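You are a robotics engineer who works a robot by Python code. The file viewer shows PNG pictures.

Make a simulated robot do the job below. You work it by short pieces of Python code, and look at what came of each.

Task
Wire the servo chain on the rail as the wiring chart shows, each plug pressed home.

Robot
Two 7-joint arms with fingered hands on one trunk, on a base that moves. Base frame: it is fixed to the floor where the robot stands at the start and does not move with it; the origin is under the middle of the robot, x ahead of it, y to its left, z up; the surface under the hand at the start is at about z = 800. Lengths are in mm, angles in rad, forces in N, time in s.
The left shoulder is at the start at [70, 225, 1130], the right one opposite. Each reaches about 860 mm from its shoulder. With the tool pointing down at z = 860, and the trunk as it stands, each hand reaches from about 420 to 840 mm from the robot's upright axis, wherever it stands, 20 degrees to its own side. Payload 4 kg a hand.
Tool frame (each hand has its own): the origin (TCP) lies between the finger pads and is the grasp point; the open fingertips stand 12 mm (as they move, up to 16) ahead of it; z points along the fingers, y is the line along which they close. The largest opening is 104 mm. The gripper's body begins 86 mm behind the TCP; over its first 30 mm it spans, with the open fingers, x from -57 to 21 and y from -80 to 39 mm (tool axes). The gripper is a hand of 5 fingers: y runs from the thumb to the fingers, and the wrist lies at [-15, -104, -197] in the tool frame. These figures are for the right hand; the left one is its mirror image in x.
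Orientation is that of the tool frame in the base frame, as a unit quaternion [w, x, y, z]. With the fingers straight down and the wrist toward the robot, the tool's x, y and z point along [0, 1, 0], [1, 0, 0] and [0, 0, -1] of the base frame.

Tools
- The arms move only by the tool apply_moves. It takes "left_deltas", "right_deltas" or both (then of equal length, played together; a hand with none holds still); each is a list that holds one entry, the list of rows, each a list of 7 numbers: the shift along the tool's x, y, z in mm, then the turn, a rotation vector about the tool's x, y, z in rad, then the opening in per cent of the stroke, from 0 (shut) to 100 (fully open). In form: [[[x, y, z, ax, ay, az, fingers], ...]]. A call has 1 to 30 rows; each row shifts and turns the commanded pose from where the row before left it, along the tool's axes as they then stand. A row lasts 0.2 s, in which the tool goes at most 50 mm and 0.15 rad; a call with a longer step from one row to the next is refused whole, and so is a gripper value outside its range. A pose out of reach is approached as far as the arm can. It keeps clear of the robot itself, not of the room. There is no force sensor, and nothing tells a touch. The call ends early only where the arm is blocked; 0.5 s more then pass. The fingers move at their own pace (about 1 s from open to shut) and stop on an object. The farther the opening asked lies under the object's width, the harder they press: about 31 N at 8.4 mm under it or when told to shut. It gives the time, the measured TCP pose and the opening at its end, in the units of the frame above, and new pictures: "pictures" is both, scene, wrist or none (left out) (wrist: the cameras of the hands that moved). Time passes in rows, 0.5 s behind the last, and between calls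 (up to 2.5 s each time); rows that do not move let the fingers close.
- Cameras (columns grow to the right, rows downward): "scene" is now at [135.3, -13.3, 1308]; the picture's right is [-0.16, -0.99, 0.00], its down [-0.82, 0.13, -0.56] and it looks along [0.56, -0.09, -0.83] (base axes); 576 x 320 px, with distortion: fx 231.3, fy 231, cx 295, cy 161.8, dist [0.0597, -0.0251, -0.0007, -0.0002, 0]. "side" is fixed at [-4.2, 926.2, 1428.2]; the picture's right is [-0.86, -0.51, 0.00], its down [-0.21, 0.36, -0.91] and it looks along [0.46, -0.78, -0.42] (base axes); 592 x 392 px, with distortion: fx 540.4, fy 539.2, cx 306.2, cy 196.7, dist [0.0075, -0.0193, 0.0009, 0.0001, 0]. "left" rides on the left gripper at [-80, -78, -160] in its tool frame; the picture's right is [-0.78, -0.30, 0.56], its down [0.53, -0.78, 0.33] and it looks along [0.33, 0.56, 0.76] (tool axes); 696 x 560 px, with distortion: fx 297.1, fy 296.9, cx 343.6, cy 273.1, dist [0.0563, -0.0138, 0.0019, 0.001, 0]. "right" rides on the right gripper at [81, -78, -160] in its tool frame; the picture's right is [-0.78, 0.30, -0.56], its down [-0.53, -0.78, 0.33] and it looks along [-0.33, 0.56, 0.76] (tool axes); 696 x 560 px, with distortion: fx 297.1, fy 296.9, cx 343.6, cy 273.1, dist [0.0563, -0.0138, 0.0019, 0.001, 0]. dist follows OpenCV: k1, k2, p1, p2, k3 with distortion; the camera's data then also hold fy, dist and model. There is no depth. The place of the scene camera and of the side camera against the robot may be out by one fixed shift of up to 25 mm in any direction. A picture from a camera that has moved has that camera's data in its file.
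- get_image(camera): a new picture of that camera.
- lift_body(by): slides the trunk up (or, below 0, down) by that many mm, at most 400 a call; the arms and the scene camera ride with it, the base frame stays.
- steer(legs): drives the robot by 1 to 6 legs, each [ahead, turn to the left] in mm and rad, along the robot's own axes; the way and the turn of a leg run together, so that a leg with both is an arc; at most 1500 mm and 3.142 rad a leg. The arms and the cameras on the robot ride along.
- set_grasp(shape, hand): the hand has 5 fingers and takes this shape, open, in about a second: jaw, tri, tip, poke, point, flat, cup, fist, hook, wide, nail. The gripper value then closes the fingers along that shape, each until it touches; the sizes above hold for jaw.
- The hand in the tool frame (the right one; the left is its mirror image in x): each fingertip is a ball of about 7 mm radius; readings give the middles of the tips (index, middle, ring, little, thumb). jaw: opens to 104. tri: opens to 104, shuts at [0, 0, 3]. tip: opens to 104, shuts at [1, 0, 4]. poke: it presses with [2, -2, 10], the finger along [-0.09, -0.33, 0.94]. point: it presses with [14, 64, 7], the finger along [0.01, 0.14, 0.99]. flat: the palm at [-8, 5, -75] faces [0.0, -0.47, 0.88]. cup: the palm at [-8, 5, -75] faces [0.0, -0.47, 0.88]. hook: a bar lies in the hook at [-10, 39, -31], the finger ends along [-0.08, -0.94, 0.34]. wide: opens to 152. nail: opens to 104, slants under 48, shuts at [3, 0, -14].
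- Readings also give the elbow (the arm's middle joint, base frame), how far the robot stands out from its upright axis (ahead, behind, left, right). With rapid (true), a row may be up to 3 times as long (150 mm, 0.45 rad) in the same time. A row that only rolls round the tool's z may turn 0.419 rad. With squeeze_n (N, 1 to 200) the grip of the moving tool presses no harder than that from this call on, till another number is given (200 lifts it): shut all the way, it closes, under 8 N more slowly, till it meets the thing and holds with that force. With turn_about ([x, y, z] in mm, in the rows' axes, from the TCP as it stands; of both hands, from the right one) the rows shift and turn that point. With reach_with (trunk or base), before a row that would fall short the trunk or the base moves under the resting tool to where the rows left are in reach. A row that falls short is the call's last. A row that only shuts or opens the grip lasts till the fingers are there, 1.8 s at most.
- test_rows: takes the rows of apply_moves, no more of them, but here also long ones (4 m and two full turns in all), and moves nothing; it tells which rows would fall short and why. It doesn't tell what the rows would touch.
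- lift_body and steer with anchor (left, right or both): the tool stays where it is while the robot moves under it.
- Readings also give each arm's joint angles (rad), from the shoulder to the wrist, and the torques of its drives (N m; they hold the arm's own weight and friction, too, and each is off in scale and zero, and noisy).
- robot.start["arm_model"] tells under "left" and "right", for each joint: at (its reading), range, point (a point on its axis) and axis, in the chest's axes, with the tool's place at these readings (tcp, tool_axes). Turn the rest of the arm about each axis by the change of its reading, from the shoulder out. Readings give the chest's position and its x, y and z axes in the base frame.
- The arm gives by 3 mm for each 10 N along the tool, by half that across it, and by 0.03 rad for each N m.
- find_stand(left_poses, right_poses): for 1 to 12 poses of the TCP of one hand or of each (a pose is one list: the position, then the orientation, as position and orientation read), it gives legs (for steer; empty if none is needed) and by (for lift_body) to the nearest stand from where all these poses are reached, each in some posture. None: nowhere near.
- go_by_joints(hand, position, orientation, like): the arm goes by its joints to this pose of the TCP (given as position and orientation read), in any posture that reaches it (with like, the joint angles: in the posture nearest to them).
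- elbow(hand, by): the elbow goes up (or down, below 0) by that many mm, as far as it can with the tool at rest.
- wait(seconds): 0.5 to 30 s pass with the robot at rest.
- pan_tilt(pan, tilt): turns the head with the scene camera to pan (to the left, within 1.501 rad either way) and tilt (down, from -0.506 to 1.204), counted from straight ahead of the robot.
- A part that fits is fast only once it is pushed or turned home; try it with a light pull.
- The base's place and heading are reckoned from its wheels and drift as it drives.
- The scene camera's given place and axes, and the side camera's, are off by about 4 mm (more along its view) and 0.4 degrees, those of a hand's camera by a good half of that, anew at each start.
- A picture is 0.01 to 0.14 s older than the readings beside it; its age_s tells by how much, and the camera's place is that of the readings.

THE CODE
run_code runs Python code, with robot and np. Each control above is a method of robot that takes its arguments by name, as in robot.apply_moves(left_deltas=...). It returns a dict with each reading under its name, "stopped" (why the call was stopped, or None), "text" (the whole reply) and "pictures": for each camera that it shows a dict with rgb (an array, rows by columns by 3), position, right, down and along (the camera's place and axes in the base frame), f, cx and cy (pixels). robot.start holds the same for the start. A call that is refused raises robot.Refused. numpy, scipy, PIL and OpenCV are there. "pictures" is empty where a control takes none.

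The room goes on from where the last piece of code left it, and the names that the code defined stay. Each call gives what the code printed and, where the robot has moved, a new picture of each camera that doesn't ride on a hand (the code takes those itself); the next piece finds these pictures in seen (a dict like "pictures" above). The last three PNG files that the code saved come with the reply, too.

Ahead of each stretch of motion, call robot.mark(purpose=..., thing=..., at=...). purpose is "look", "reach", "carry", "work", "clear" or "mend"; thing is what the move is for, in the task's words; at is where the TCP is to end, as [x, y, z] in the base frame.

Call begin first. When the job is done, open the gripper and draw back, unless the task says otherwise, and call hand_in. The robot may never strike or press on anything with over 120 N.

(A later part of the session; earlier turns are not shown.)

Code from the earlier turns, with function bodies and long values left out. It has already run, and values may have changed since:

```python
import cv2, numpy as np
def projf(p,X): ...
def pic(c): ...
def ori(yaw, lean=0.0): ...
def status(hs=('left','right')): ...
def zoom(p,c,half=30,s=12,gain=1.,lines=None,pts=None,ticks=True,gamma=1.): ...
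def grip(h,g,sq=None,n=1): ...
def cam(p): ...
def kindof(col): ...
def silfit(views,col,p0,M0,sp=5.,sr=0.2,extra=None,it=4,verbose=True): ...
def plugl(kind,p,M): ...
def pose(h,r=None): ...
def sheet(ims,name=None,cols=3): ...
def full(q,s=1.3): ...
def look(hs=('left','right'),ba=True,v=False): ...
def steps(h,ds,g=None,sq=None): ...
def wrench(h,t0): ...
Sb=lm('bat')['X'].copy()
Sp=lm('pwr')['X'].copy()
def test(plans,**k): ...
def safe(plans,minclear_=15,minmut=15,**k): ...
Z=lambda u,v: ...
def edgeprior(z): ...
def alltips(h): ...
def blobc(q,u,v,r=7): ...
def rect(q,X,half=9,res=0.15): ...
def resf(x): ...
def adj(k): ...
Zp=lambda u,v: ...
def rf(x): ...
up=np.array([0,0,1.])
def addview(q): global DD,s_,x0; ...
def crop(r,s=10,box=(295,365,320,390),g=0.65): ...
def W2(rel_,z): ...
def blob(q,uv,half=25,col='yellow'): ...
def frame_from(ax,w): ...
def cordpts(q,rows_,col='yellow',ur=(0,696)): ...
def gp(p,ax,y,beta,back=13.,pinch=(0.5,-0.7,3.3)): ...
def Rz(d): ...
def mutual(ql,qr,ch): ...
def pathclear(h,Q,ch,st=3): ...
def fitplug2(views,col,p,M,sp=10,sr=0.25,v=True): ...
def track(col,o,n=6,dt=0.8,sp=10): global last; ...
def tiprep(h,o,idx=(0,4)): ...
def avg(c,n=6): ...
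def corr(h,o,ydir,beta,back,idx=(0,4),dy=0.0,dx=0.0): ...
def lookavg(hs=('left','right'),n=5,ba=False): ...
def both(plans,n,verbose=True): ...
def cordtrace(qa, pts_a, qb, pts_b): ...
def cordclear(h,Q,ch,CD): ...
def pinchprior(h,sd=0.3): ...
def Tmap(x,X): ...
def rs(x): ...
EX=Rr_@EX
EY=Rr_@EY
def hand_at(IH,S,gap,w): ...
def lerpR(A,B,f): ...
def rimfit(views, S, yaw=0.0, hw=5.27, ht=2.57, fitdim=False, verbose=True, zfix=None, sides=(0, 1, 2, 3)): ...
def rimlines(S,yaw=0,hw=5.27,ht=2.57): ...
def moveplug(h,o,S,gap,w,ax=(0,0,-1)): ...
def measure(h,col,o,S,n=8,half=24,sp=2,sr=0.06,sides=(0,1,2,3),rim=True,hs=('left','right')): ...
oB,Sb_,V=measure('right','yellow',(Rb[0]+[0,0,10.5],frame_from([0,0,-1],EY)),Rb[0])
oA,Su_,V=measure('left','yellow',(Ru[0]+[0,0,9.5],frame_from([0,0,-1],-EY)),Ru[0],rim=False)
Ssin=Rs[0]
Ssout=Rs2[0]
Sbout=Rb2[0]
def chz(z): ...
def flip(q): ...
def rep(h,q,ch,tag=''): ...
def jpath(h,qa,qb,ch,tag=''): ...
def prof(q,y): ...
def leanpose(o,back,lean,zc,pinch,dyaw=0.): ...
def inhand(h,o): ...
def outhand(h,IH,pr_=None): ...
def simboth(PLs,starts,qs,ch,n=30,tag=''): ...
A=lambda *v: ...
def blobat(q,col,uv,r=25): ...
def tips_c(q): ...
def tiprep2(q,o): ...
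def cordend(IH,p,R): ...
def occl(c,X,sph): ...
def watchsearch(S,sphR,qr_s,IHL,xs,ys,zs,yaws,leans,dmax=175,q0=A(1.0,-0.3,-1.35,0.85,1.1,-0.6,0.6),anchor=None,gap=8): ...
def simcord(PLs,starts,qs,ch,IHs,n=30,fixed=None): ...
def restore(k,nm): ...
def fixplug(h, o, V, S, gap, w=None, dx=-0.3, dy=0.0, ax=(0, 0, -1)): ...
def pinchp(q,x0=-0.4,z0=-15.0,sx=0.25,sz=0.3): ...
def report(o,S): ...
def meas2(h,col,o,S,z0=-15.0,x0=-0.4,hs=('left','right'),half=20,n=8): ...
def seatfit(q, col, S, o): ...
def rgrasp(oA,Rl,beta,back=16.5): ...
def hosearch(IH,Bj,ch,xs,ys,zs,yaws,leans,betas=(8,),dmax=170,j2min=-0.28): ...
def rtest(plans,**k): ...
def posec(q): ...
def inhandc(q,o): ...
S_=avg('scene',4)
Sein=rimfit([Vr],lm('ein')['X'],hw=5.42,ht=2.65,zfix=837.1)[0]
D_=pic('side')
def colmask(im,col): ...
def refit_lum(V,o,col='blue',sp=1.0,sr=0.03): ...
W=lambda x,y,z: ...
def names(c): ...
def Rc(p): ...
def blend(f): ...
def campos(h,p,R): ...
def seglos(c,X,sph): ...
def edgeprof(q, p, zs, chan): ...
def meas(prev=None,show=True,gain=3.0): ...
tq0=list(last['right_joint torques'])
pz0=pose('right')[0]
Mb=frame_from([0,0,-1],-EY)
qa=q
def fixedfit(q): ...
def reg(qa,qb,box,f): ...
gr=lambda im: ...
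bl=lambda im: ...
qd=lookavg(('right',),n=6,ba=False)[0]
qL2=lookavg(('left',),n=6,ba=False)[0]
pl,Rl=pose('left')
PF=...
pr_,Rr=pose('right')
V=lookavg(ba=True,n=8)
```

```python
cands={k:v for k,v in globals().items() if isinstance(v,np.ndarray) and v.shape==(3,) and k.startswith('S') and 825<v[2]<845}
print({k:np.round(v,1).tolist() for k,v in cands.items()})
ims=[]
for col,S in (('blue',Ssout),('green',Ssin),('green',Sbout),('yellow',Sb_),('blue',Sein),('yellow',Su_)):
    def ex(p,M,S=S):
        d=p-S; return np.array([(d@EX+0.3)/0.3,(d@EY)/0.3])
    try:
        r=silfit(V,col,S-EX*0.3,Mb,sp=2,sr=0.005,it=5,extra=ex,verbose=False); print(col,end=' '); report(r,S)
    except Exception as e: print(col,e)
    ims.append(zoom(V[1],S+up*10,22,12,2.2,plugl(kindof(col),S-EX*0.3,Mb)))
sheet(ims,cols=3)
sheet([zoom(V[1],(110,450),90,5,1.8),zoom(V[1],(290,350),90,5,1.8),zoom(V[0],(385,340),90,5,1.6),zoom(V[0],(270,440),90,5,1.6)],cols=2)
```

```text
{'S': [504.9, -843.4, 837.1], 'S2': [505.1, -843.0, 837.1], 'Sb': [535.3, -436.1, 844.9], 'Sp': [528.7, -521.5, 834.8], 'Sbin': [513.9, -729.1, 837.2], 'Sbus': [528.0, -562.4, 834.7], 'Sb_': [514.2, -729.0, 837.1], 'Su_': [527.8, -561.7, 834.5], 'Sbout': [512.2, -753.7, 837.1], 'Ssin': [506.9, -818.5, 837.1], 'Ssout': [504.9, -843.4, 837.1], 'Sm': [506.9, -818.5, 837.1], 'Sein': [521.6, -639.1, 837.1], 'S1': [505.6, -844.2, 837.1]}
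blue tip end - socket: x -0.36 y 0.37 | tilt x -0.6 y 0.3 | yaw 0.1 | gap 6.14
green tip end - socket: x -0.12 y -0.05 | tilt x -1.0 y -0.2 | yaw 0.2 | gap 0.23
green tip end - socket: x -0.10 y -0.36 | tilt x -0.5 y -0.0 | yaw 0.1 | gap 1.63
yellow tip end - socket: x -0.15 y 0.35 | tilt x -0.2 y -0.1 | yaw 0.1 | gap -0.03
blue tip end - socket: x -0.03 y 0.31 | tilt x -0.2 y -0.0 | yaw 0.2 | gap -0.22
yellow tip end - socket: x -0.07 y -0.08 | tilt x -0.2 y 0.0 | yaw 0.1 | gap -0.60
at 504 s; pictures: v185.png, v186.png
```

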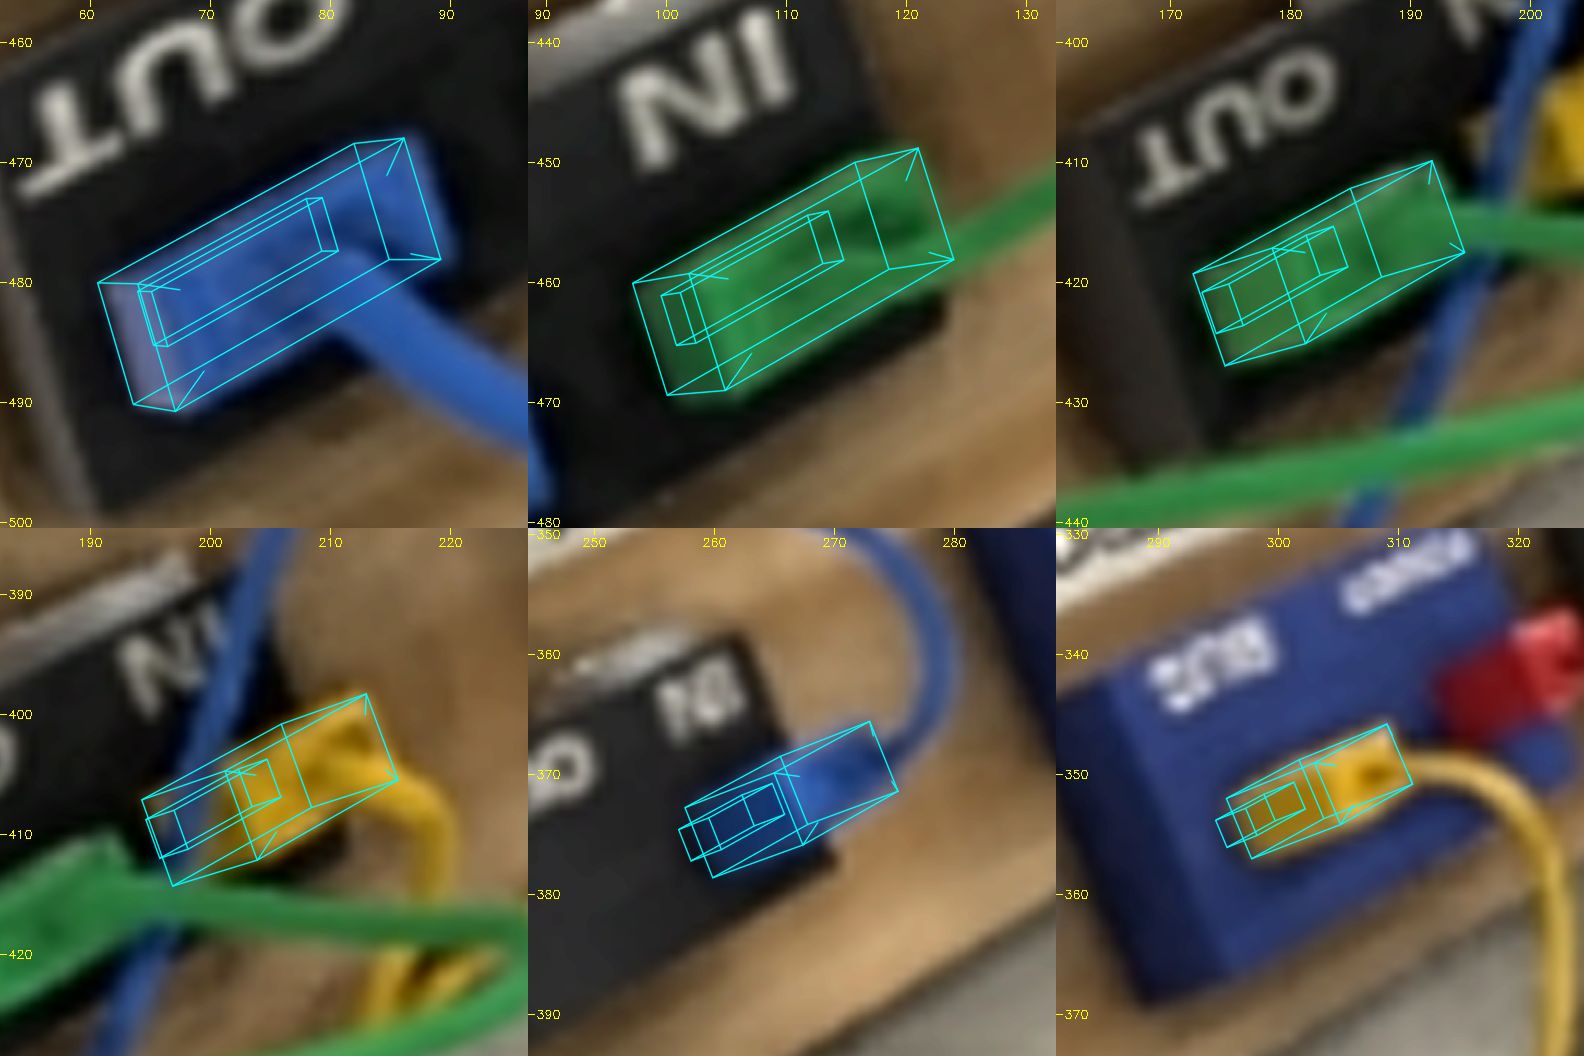

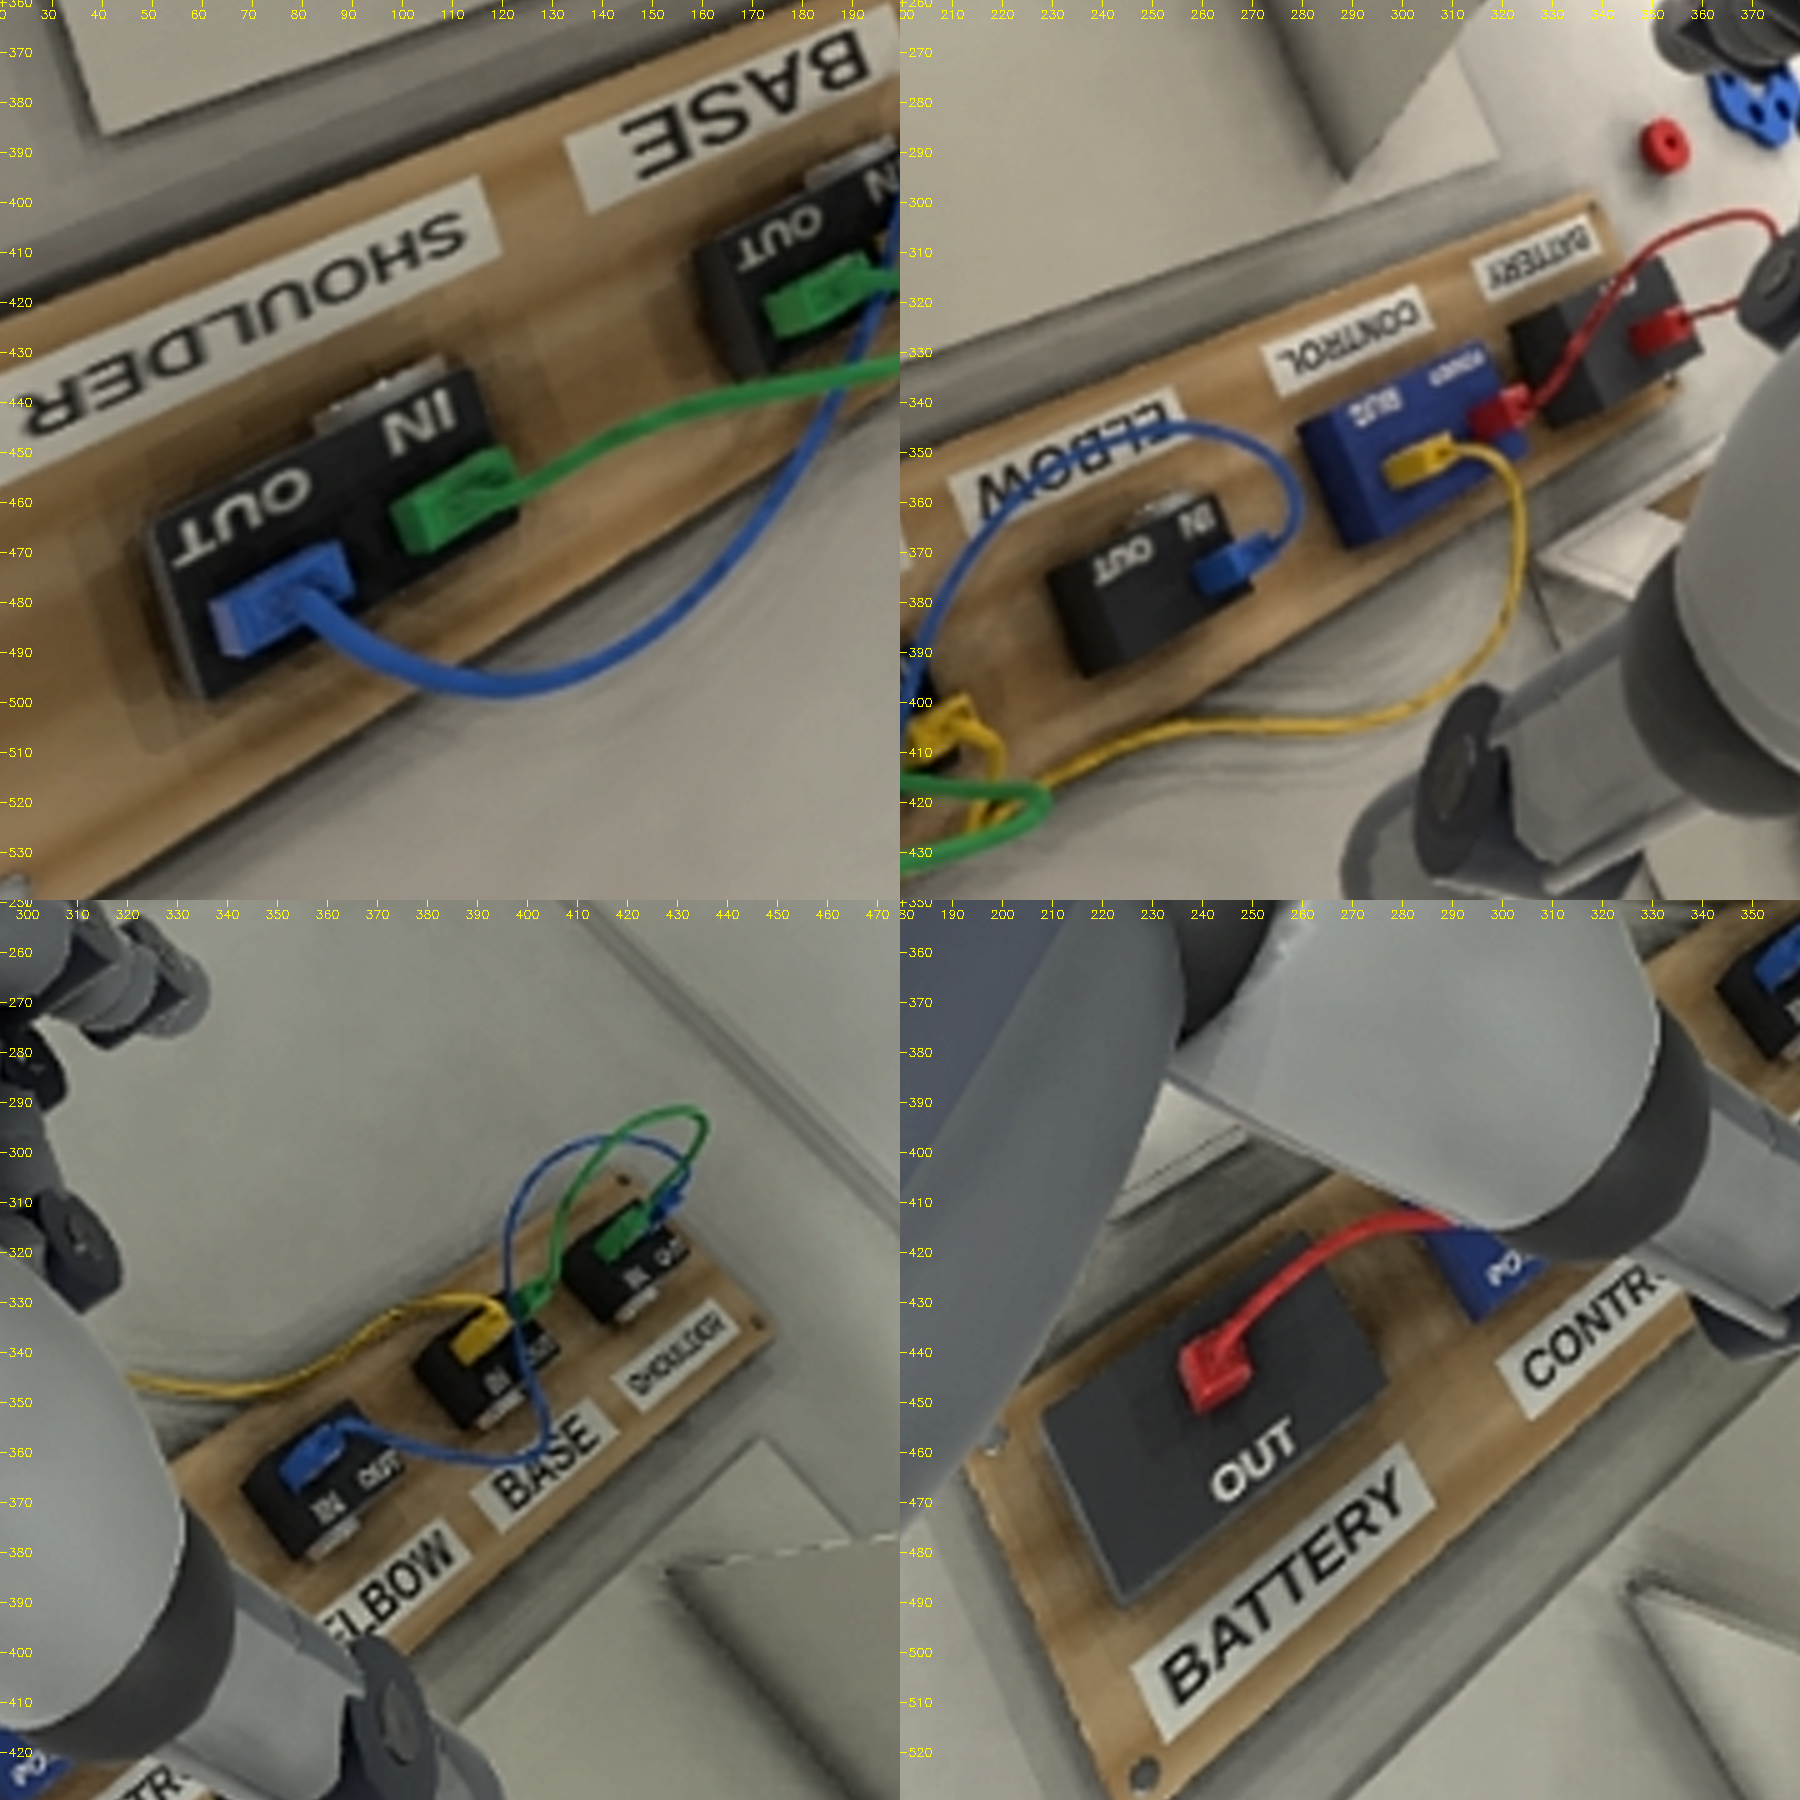

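```python
sc=look(('scene',),ba=False)[0] if False else None
qs_=cam(dict(seen['scene'])) if 'dist' in seen['scene'] or True else None
g0=plugl('jst',Ssin-EX*0.3,Mb)
ims=[zoom(V[0],Ssout+up*10,14,20,2.4),zoom(V[0],Ssout+up*10,14,20,2.4,plugl('jst',Ssout-EX*0.3,Mb)+[(l if not isinstance(l,tuple) else l[0],(255,255,0)) for l in g0]),zoom(V[0],Ssout+up*10,14,20,2.4,plugl('jst',Ssout-EX*0.3+up*6,Mb))]
S_=np.mean([pic('scene')['rgb'] for i in range(10)],0).round().astype(np.uint8); qs_=dict(seen['scene'],rgb=S_)
ims+=[zoom(qs_,(553,272),28,10,2.4)]
D_=np.mean([pic('side')['rgb'] for i in range(10)],0).round().astype(np.uint8); qd_=dict(seen['side'],rgb=D_)
ims+=[zoom(qd_,(430,143),28,10,2.4)]
sheet(ims,cols=3)
for q in V: print(q['hand'],'px per mm up',np.round(projf(q,Ssout+up*21)[0]-projf(q,Ssout+up*20)[0],2).tolist())
```

```text
Traceback (most recent call last):
  File "code313", line 2, in <module>
    qs_=cam(dict(seen['scene'])) if 'dist' in seen['scene'] or True else None
        ~~~^^^^^^^^^^^^^^^^^^^^^
  File "code28", line 6, in cam
    q=dict(p);x=MNT[p['hand']]+p.get('d',np.zeros(6));R0=Rc(p)
                    ~^^^^^^^^
KeyError: 'hand'
at 504 s; pictures: none, as the robot has not moved
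```

```python
g0=plugl('jst',Ssin-EX*0.3,Mb)
ims=[zoom(V[0],Ssout+up*10,14,20,2.4),zoom(V[0],Ssout+up*10,14,20,2.4,plugl('jst',Ssout-EX*0.3,Mb)+[(l if not isinstance(l,tuple) else l[0],(255,255,0)) for l in g0]),zoom(V[0],Ssout+up*10,14,20,2.4,plugl('jst',Ssout-EX*0.3+up*6,Mb))]
S_=np.mean([robot.get_image(camera='scene')['pictures']['scene']['rgb'] for i in range(10)],0).round().astype(np.uint8); qs_=dict(seen['scene'],rgb=S_)
ims+=[zoom(qs_,(553,272),28,10,2.4)]
D_=np.mean([robot.get_image(camera='side')['pictures']['side']['rgb'] for i in range(10)],0).round().astype(np.uint8); qd_=dict(seen['side'],rgb=D_)
ims+=[zoom(qd_,(430,143),28,10,2.4)]
sheet(ims,cols=3)
for q in V: print(q['hand'],'px per mm up',np.round(projf(q,Ssout+up*21)[0]-projf(q,Ssout+up*20)[0],2).tolist())
```

```text
left px per mm up [0.25, -0.26]
right px per mm up [0.2, 0.0]
at 504 s; pictures: v187.png
```

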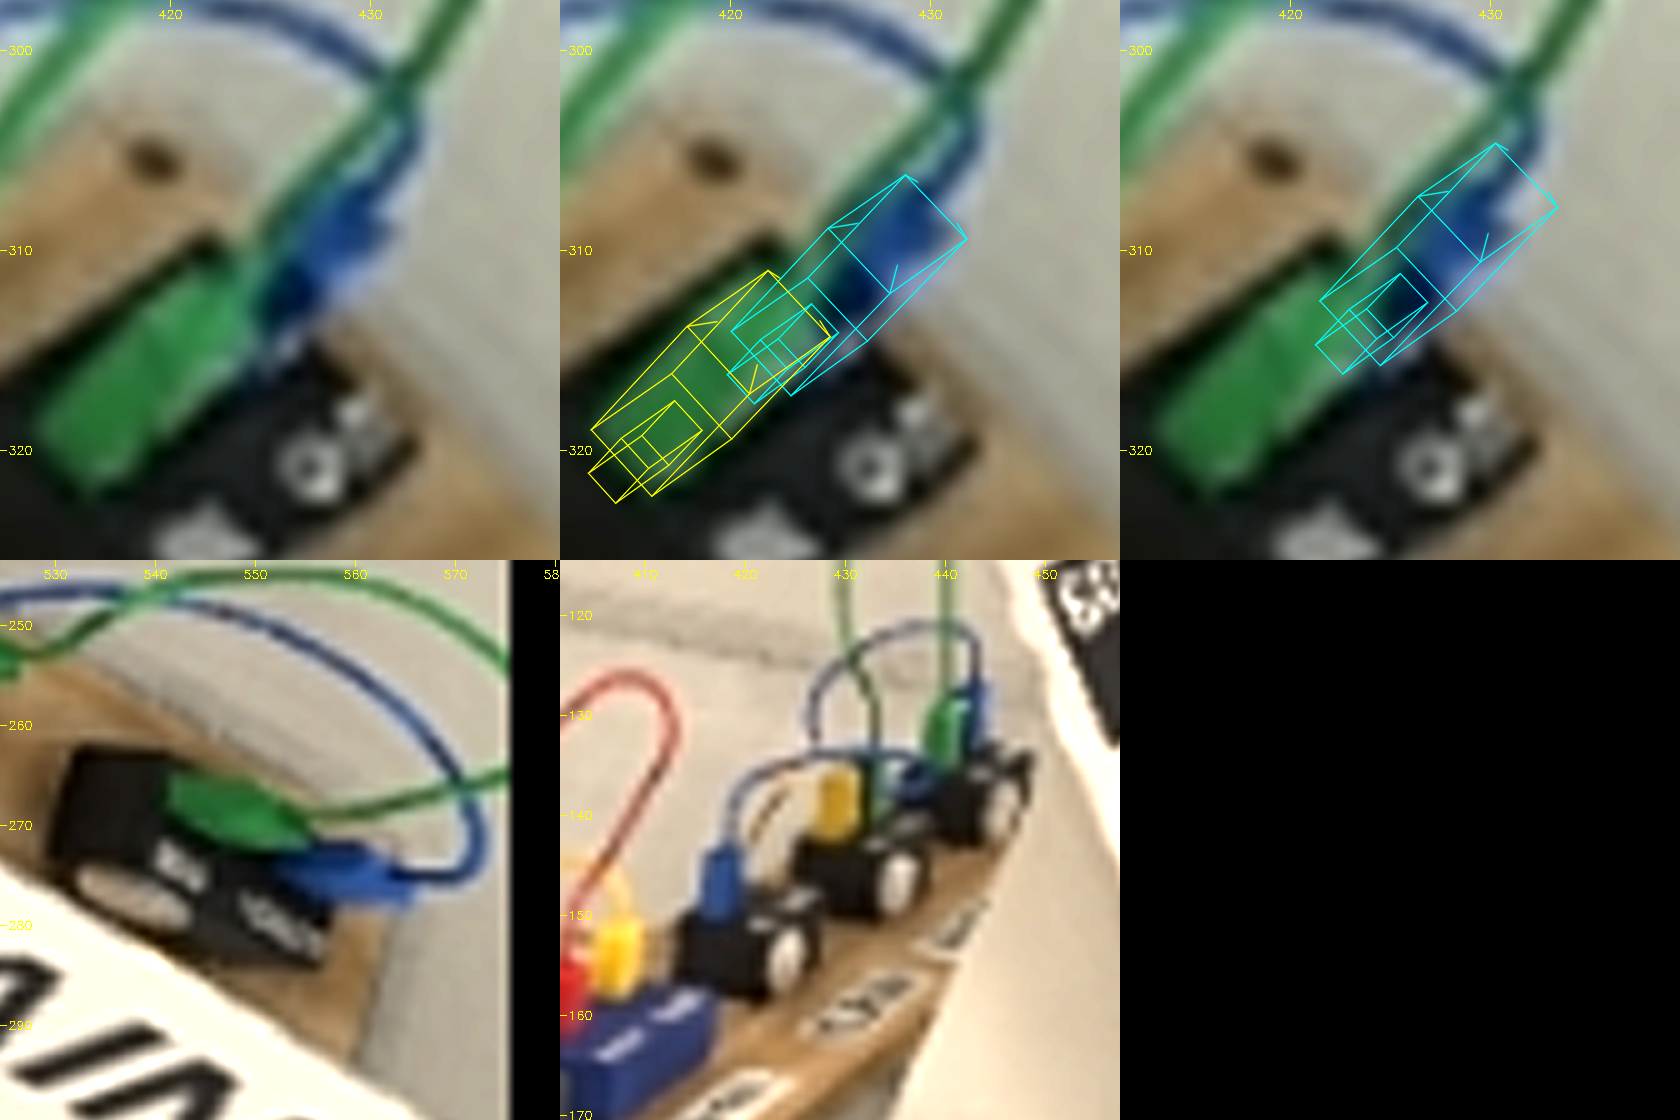

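```python
ims=[]
for q in V:
    ims+=[zoom(q,Sbout+up*10,14,20,2.4),zoom(q,Sbout+up*10,14,20,2.4,plugl('jst',Sbout-EX*0.3,Mb)),zoom(q,Sbout+up*10,14,20,2.4,plugl('jst',Sbout-EX*0.3+up*2,Mb))]
sheet(ims,cols=3)
ims=[zoom(q,S+up*10,18,15,2.0,plugl('red',S,Mb)) for q,S in ((V[0],Sb),(V[1],Sb),(V[1],Sp))]
ims+=[zoom(qd_,(400,160),30,9,1.3),zoom(qs_,(515,250),20,13,2.2)]
sheet(ims,cols=3)
status()
```

```text
left [516.5, -473.6, 1126.4] open 100.1 q [0.99, 0.499, -1.276, 2.15, 0.726, -0.805, 1.613] elb [492.5, 28.2, 1160.1]
right [490.2, -742.8, 1109.8] open 96.2 q [1.583, 1.316, -1.682, 1.48, -0.798, 1.819, 1.037] elb [255.1, -861.6, 1317.2]
at 504 s; pictures: v188.png, v189.png
```

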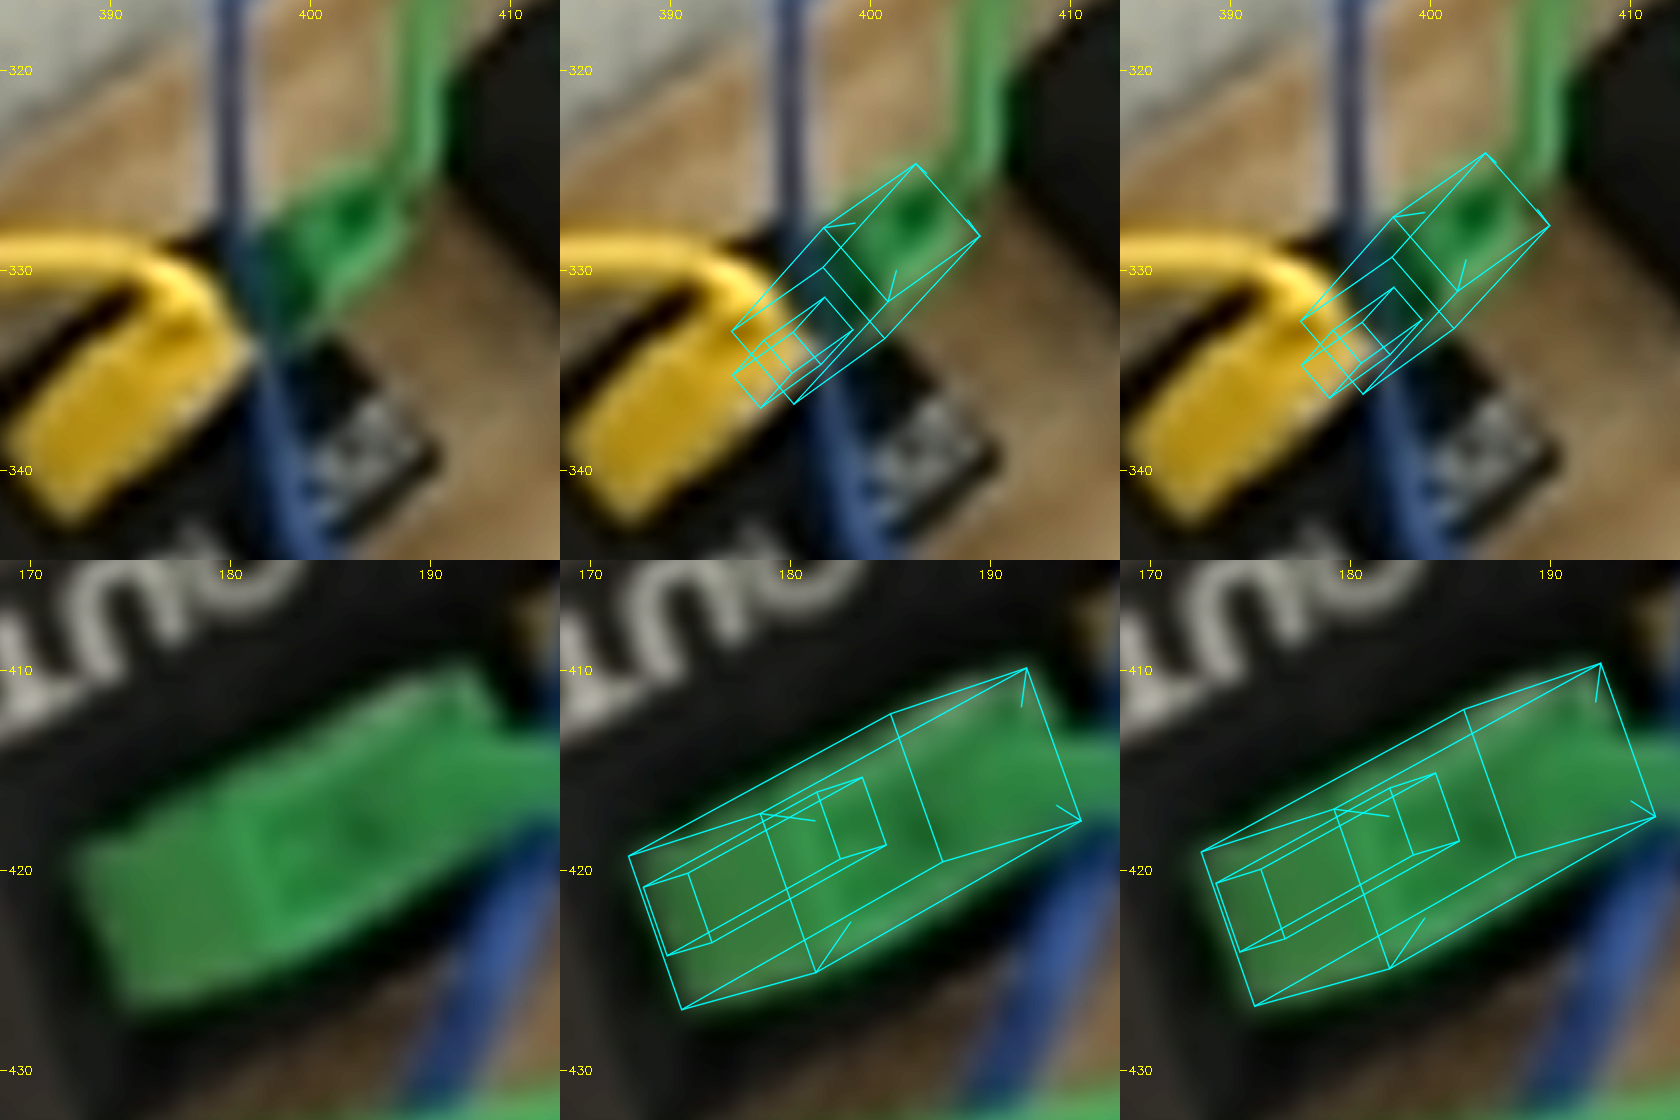

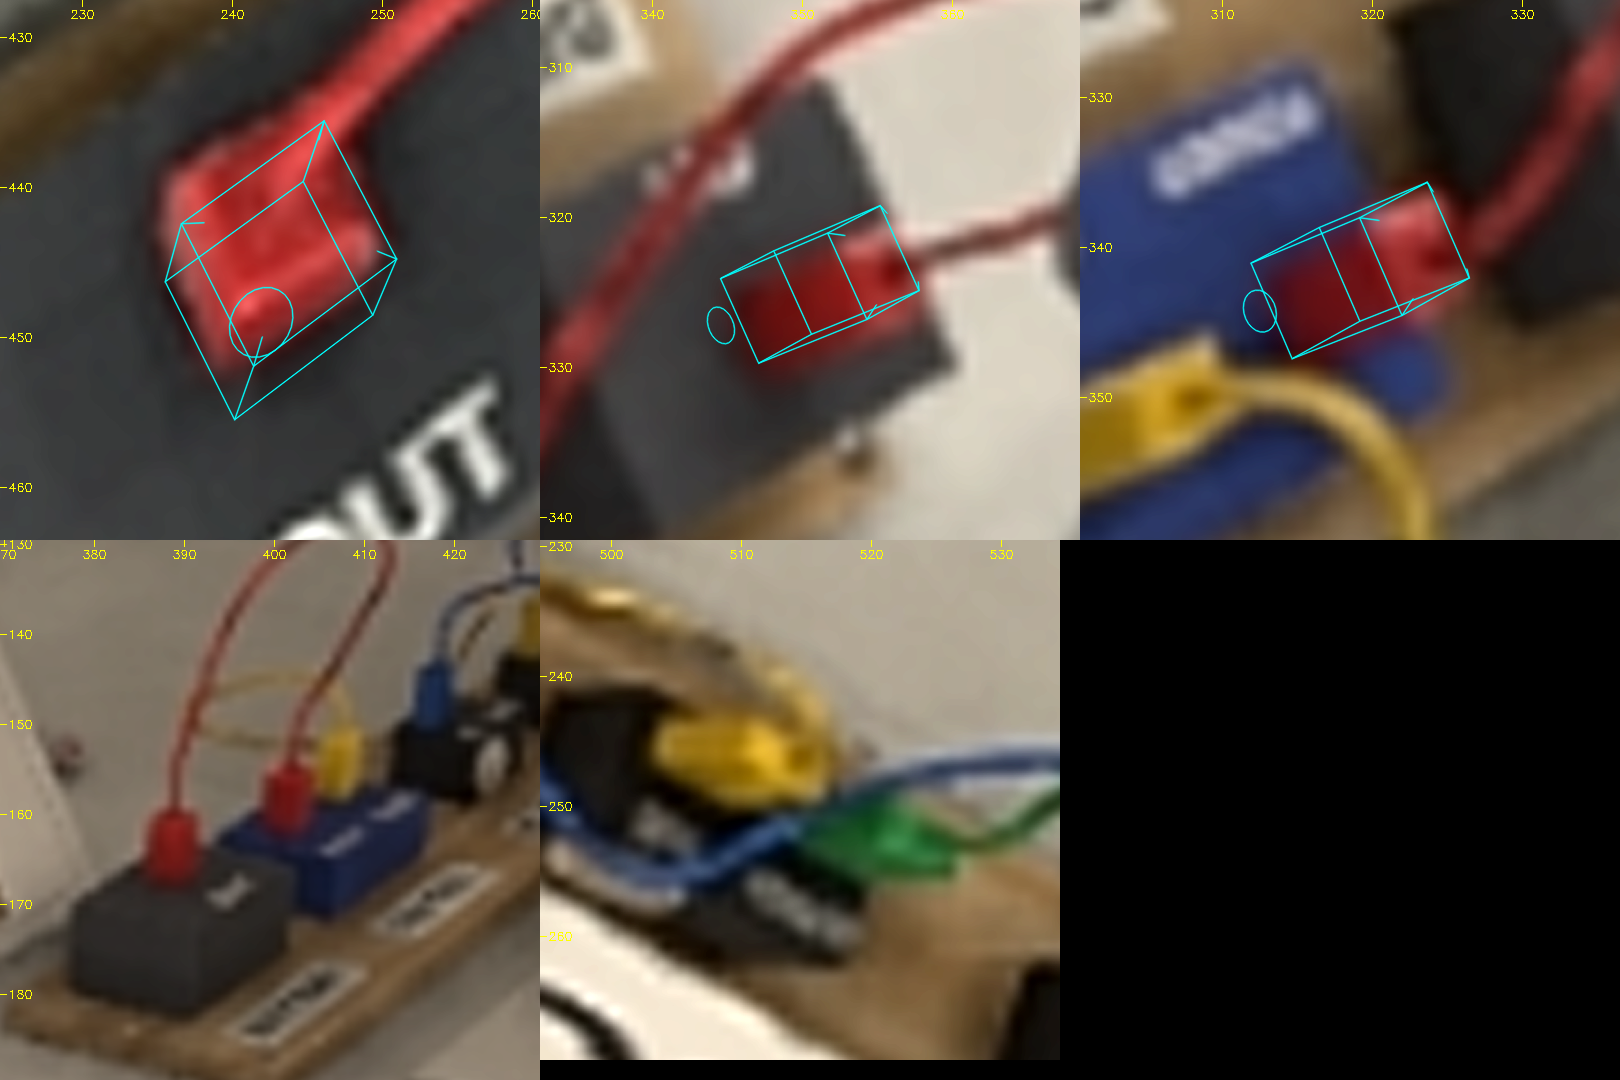

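Request:
hand_in()

```text
Handed in.
```

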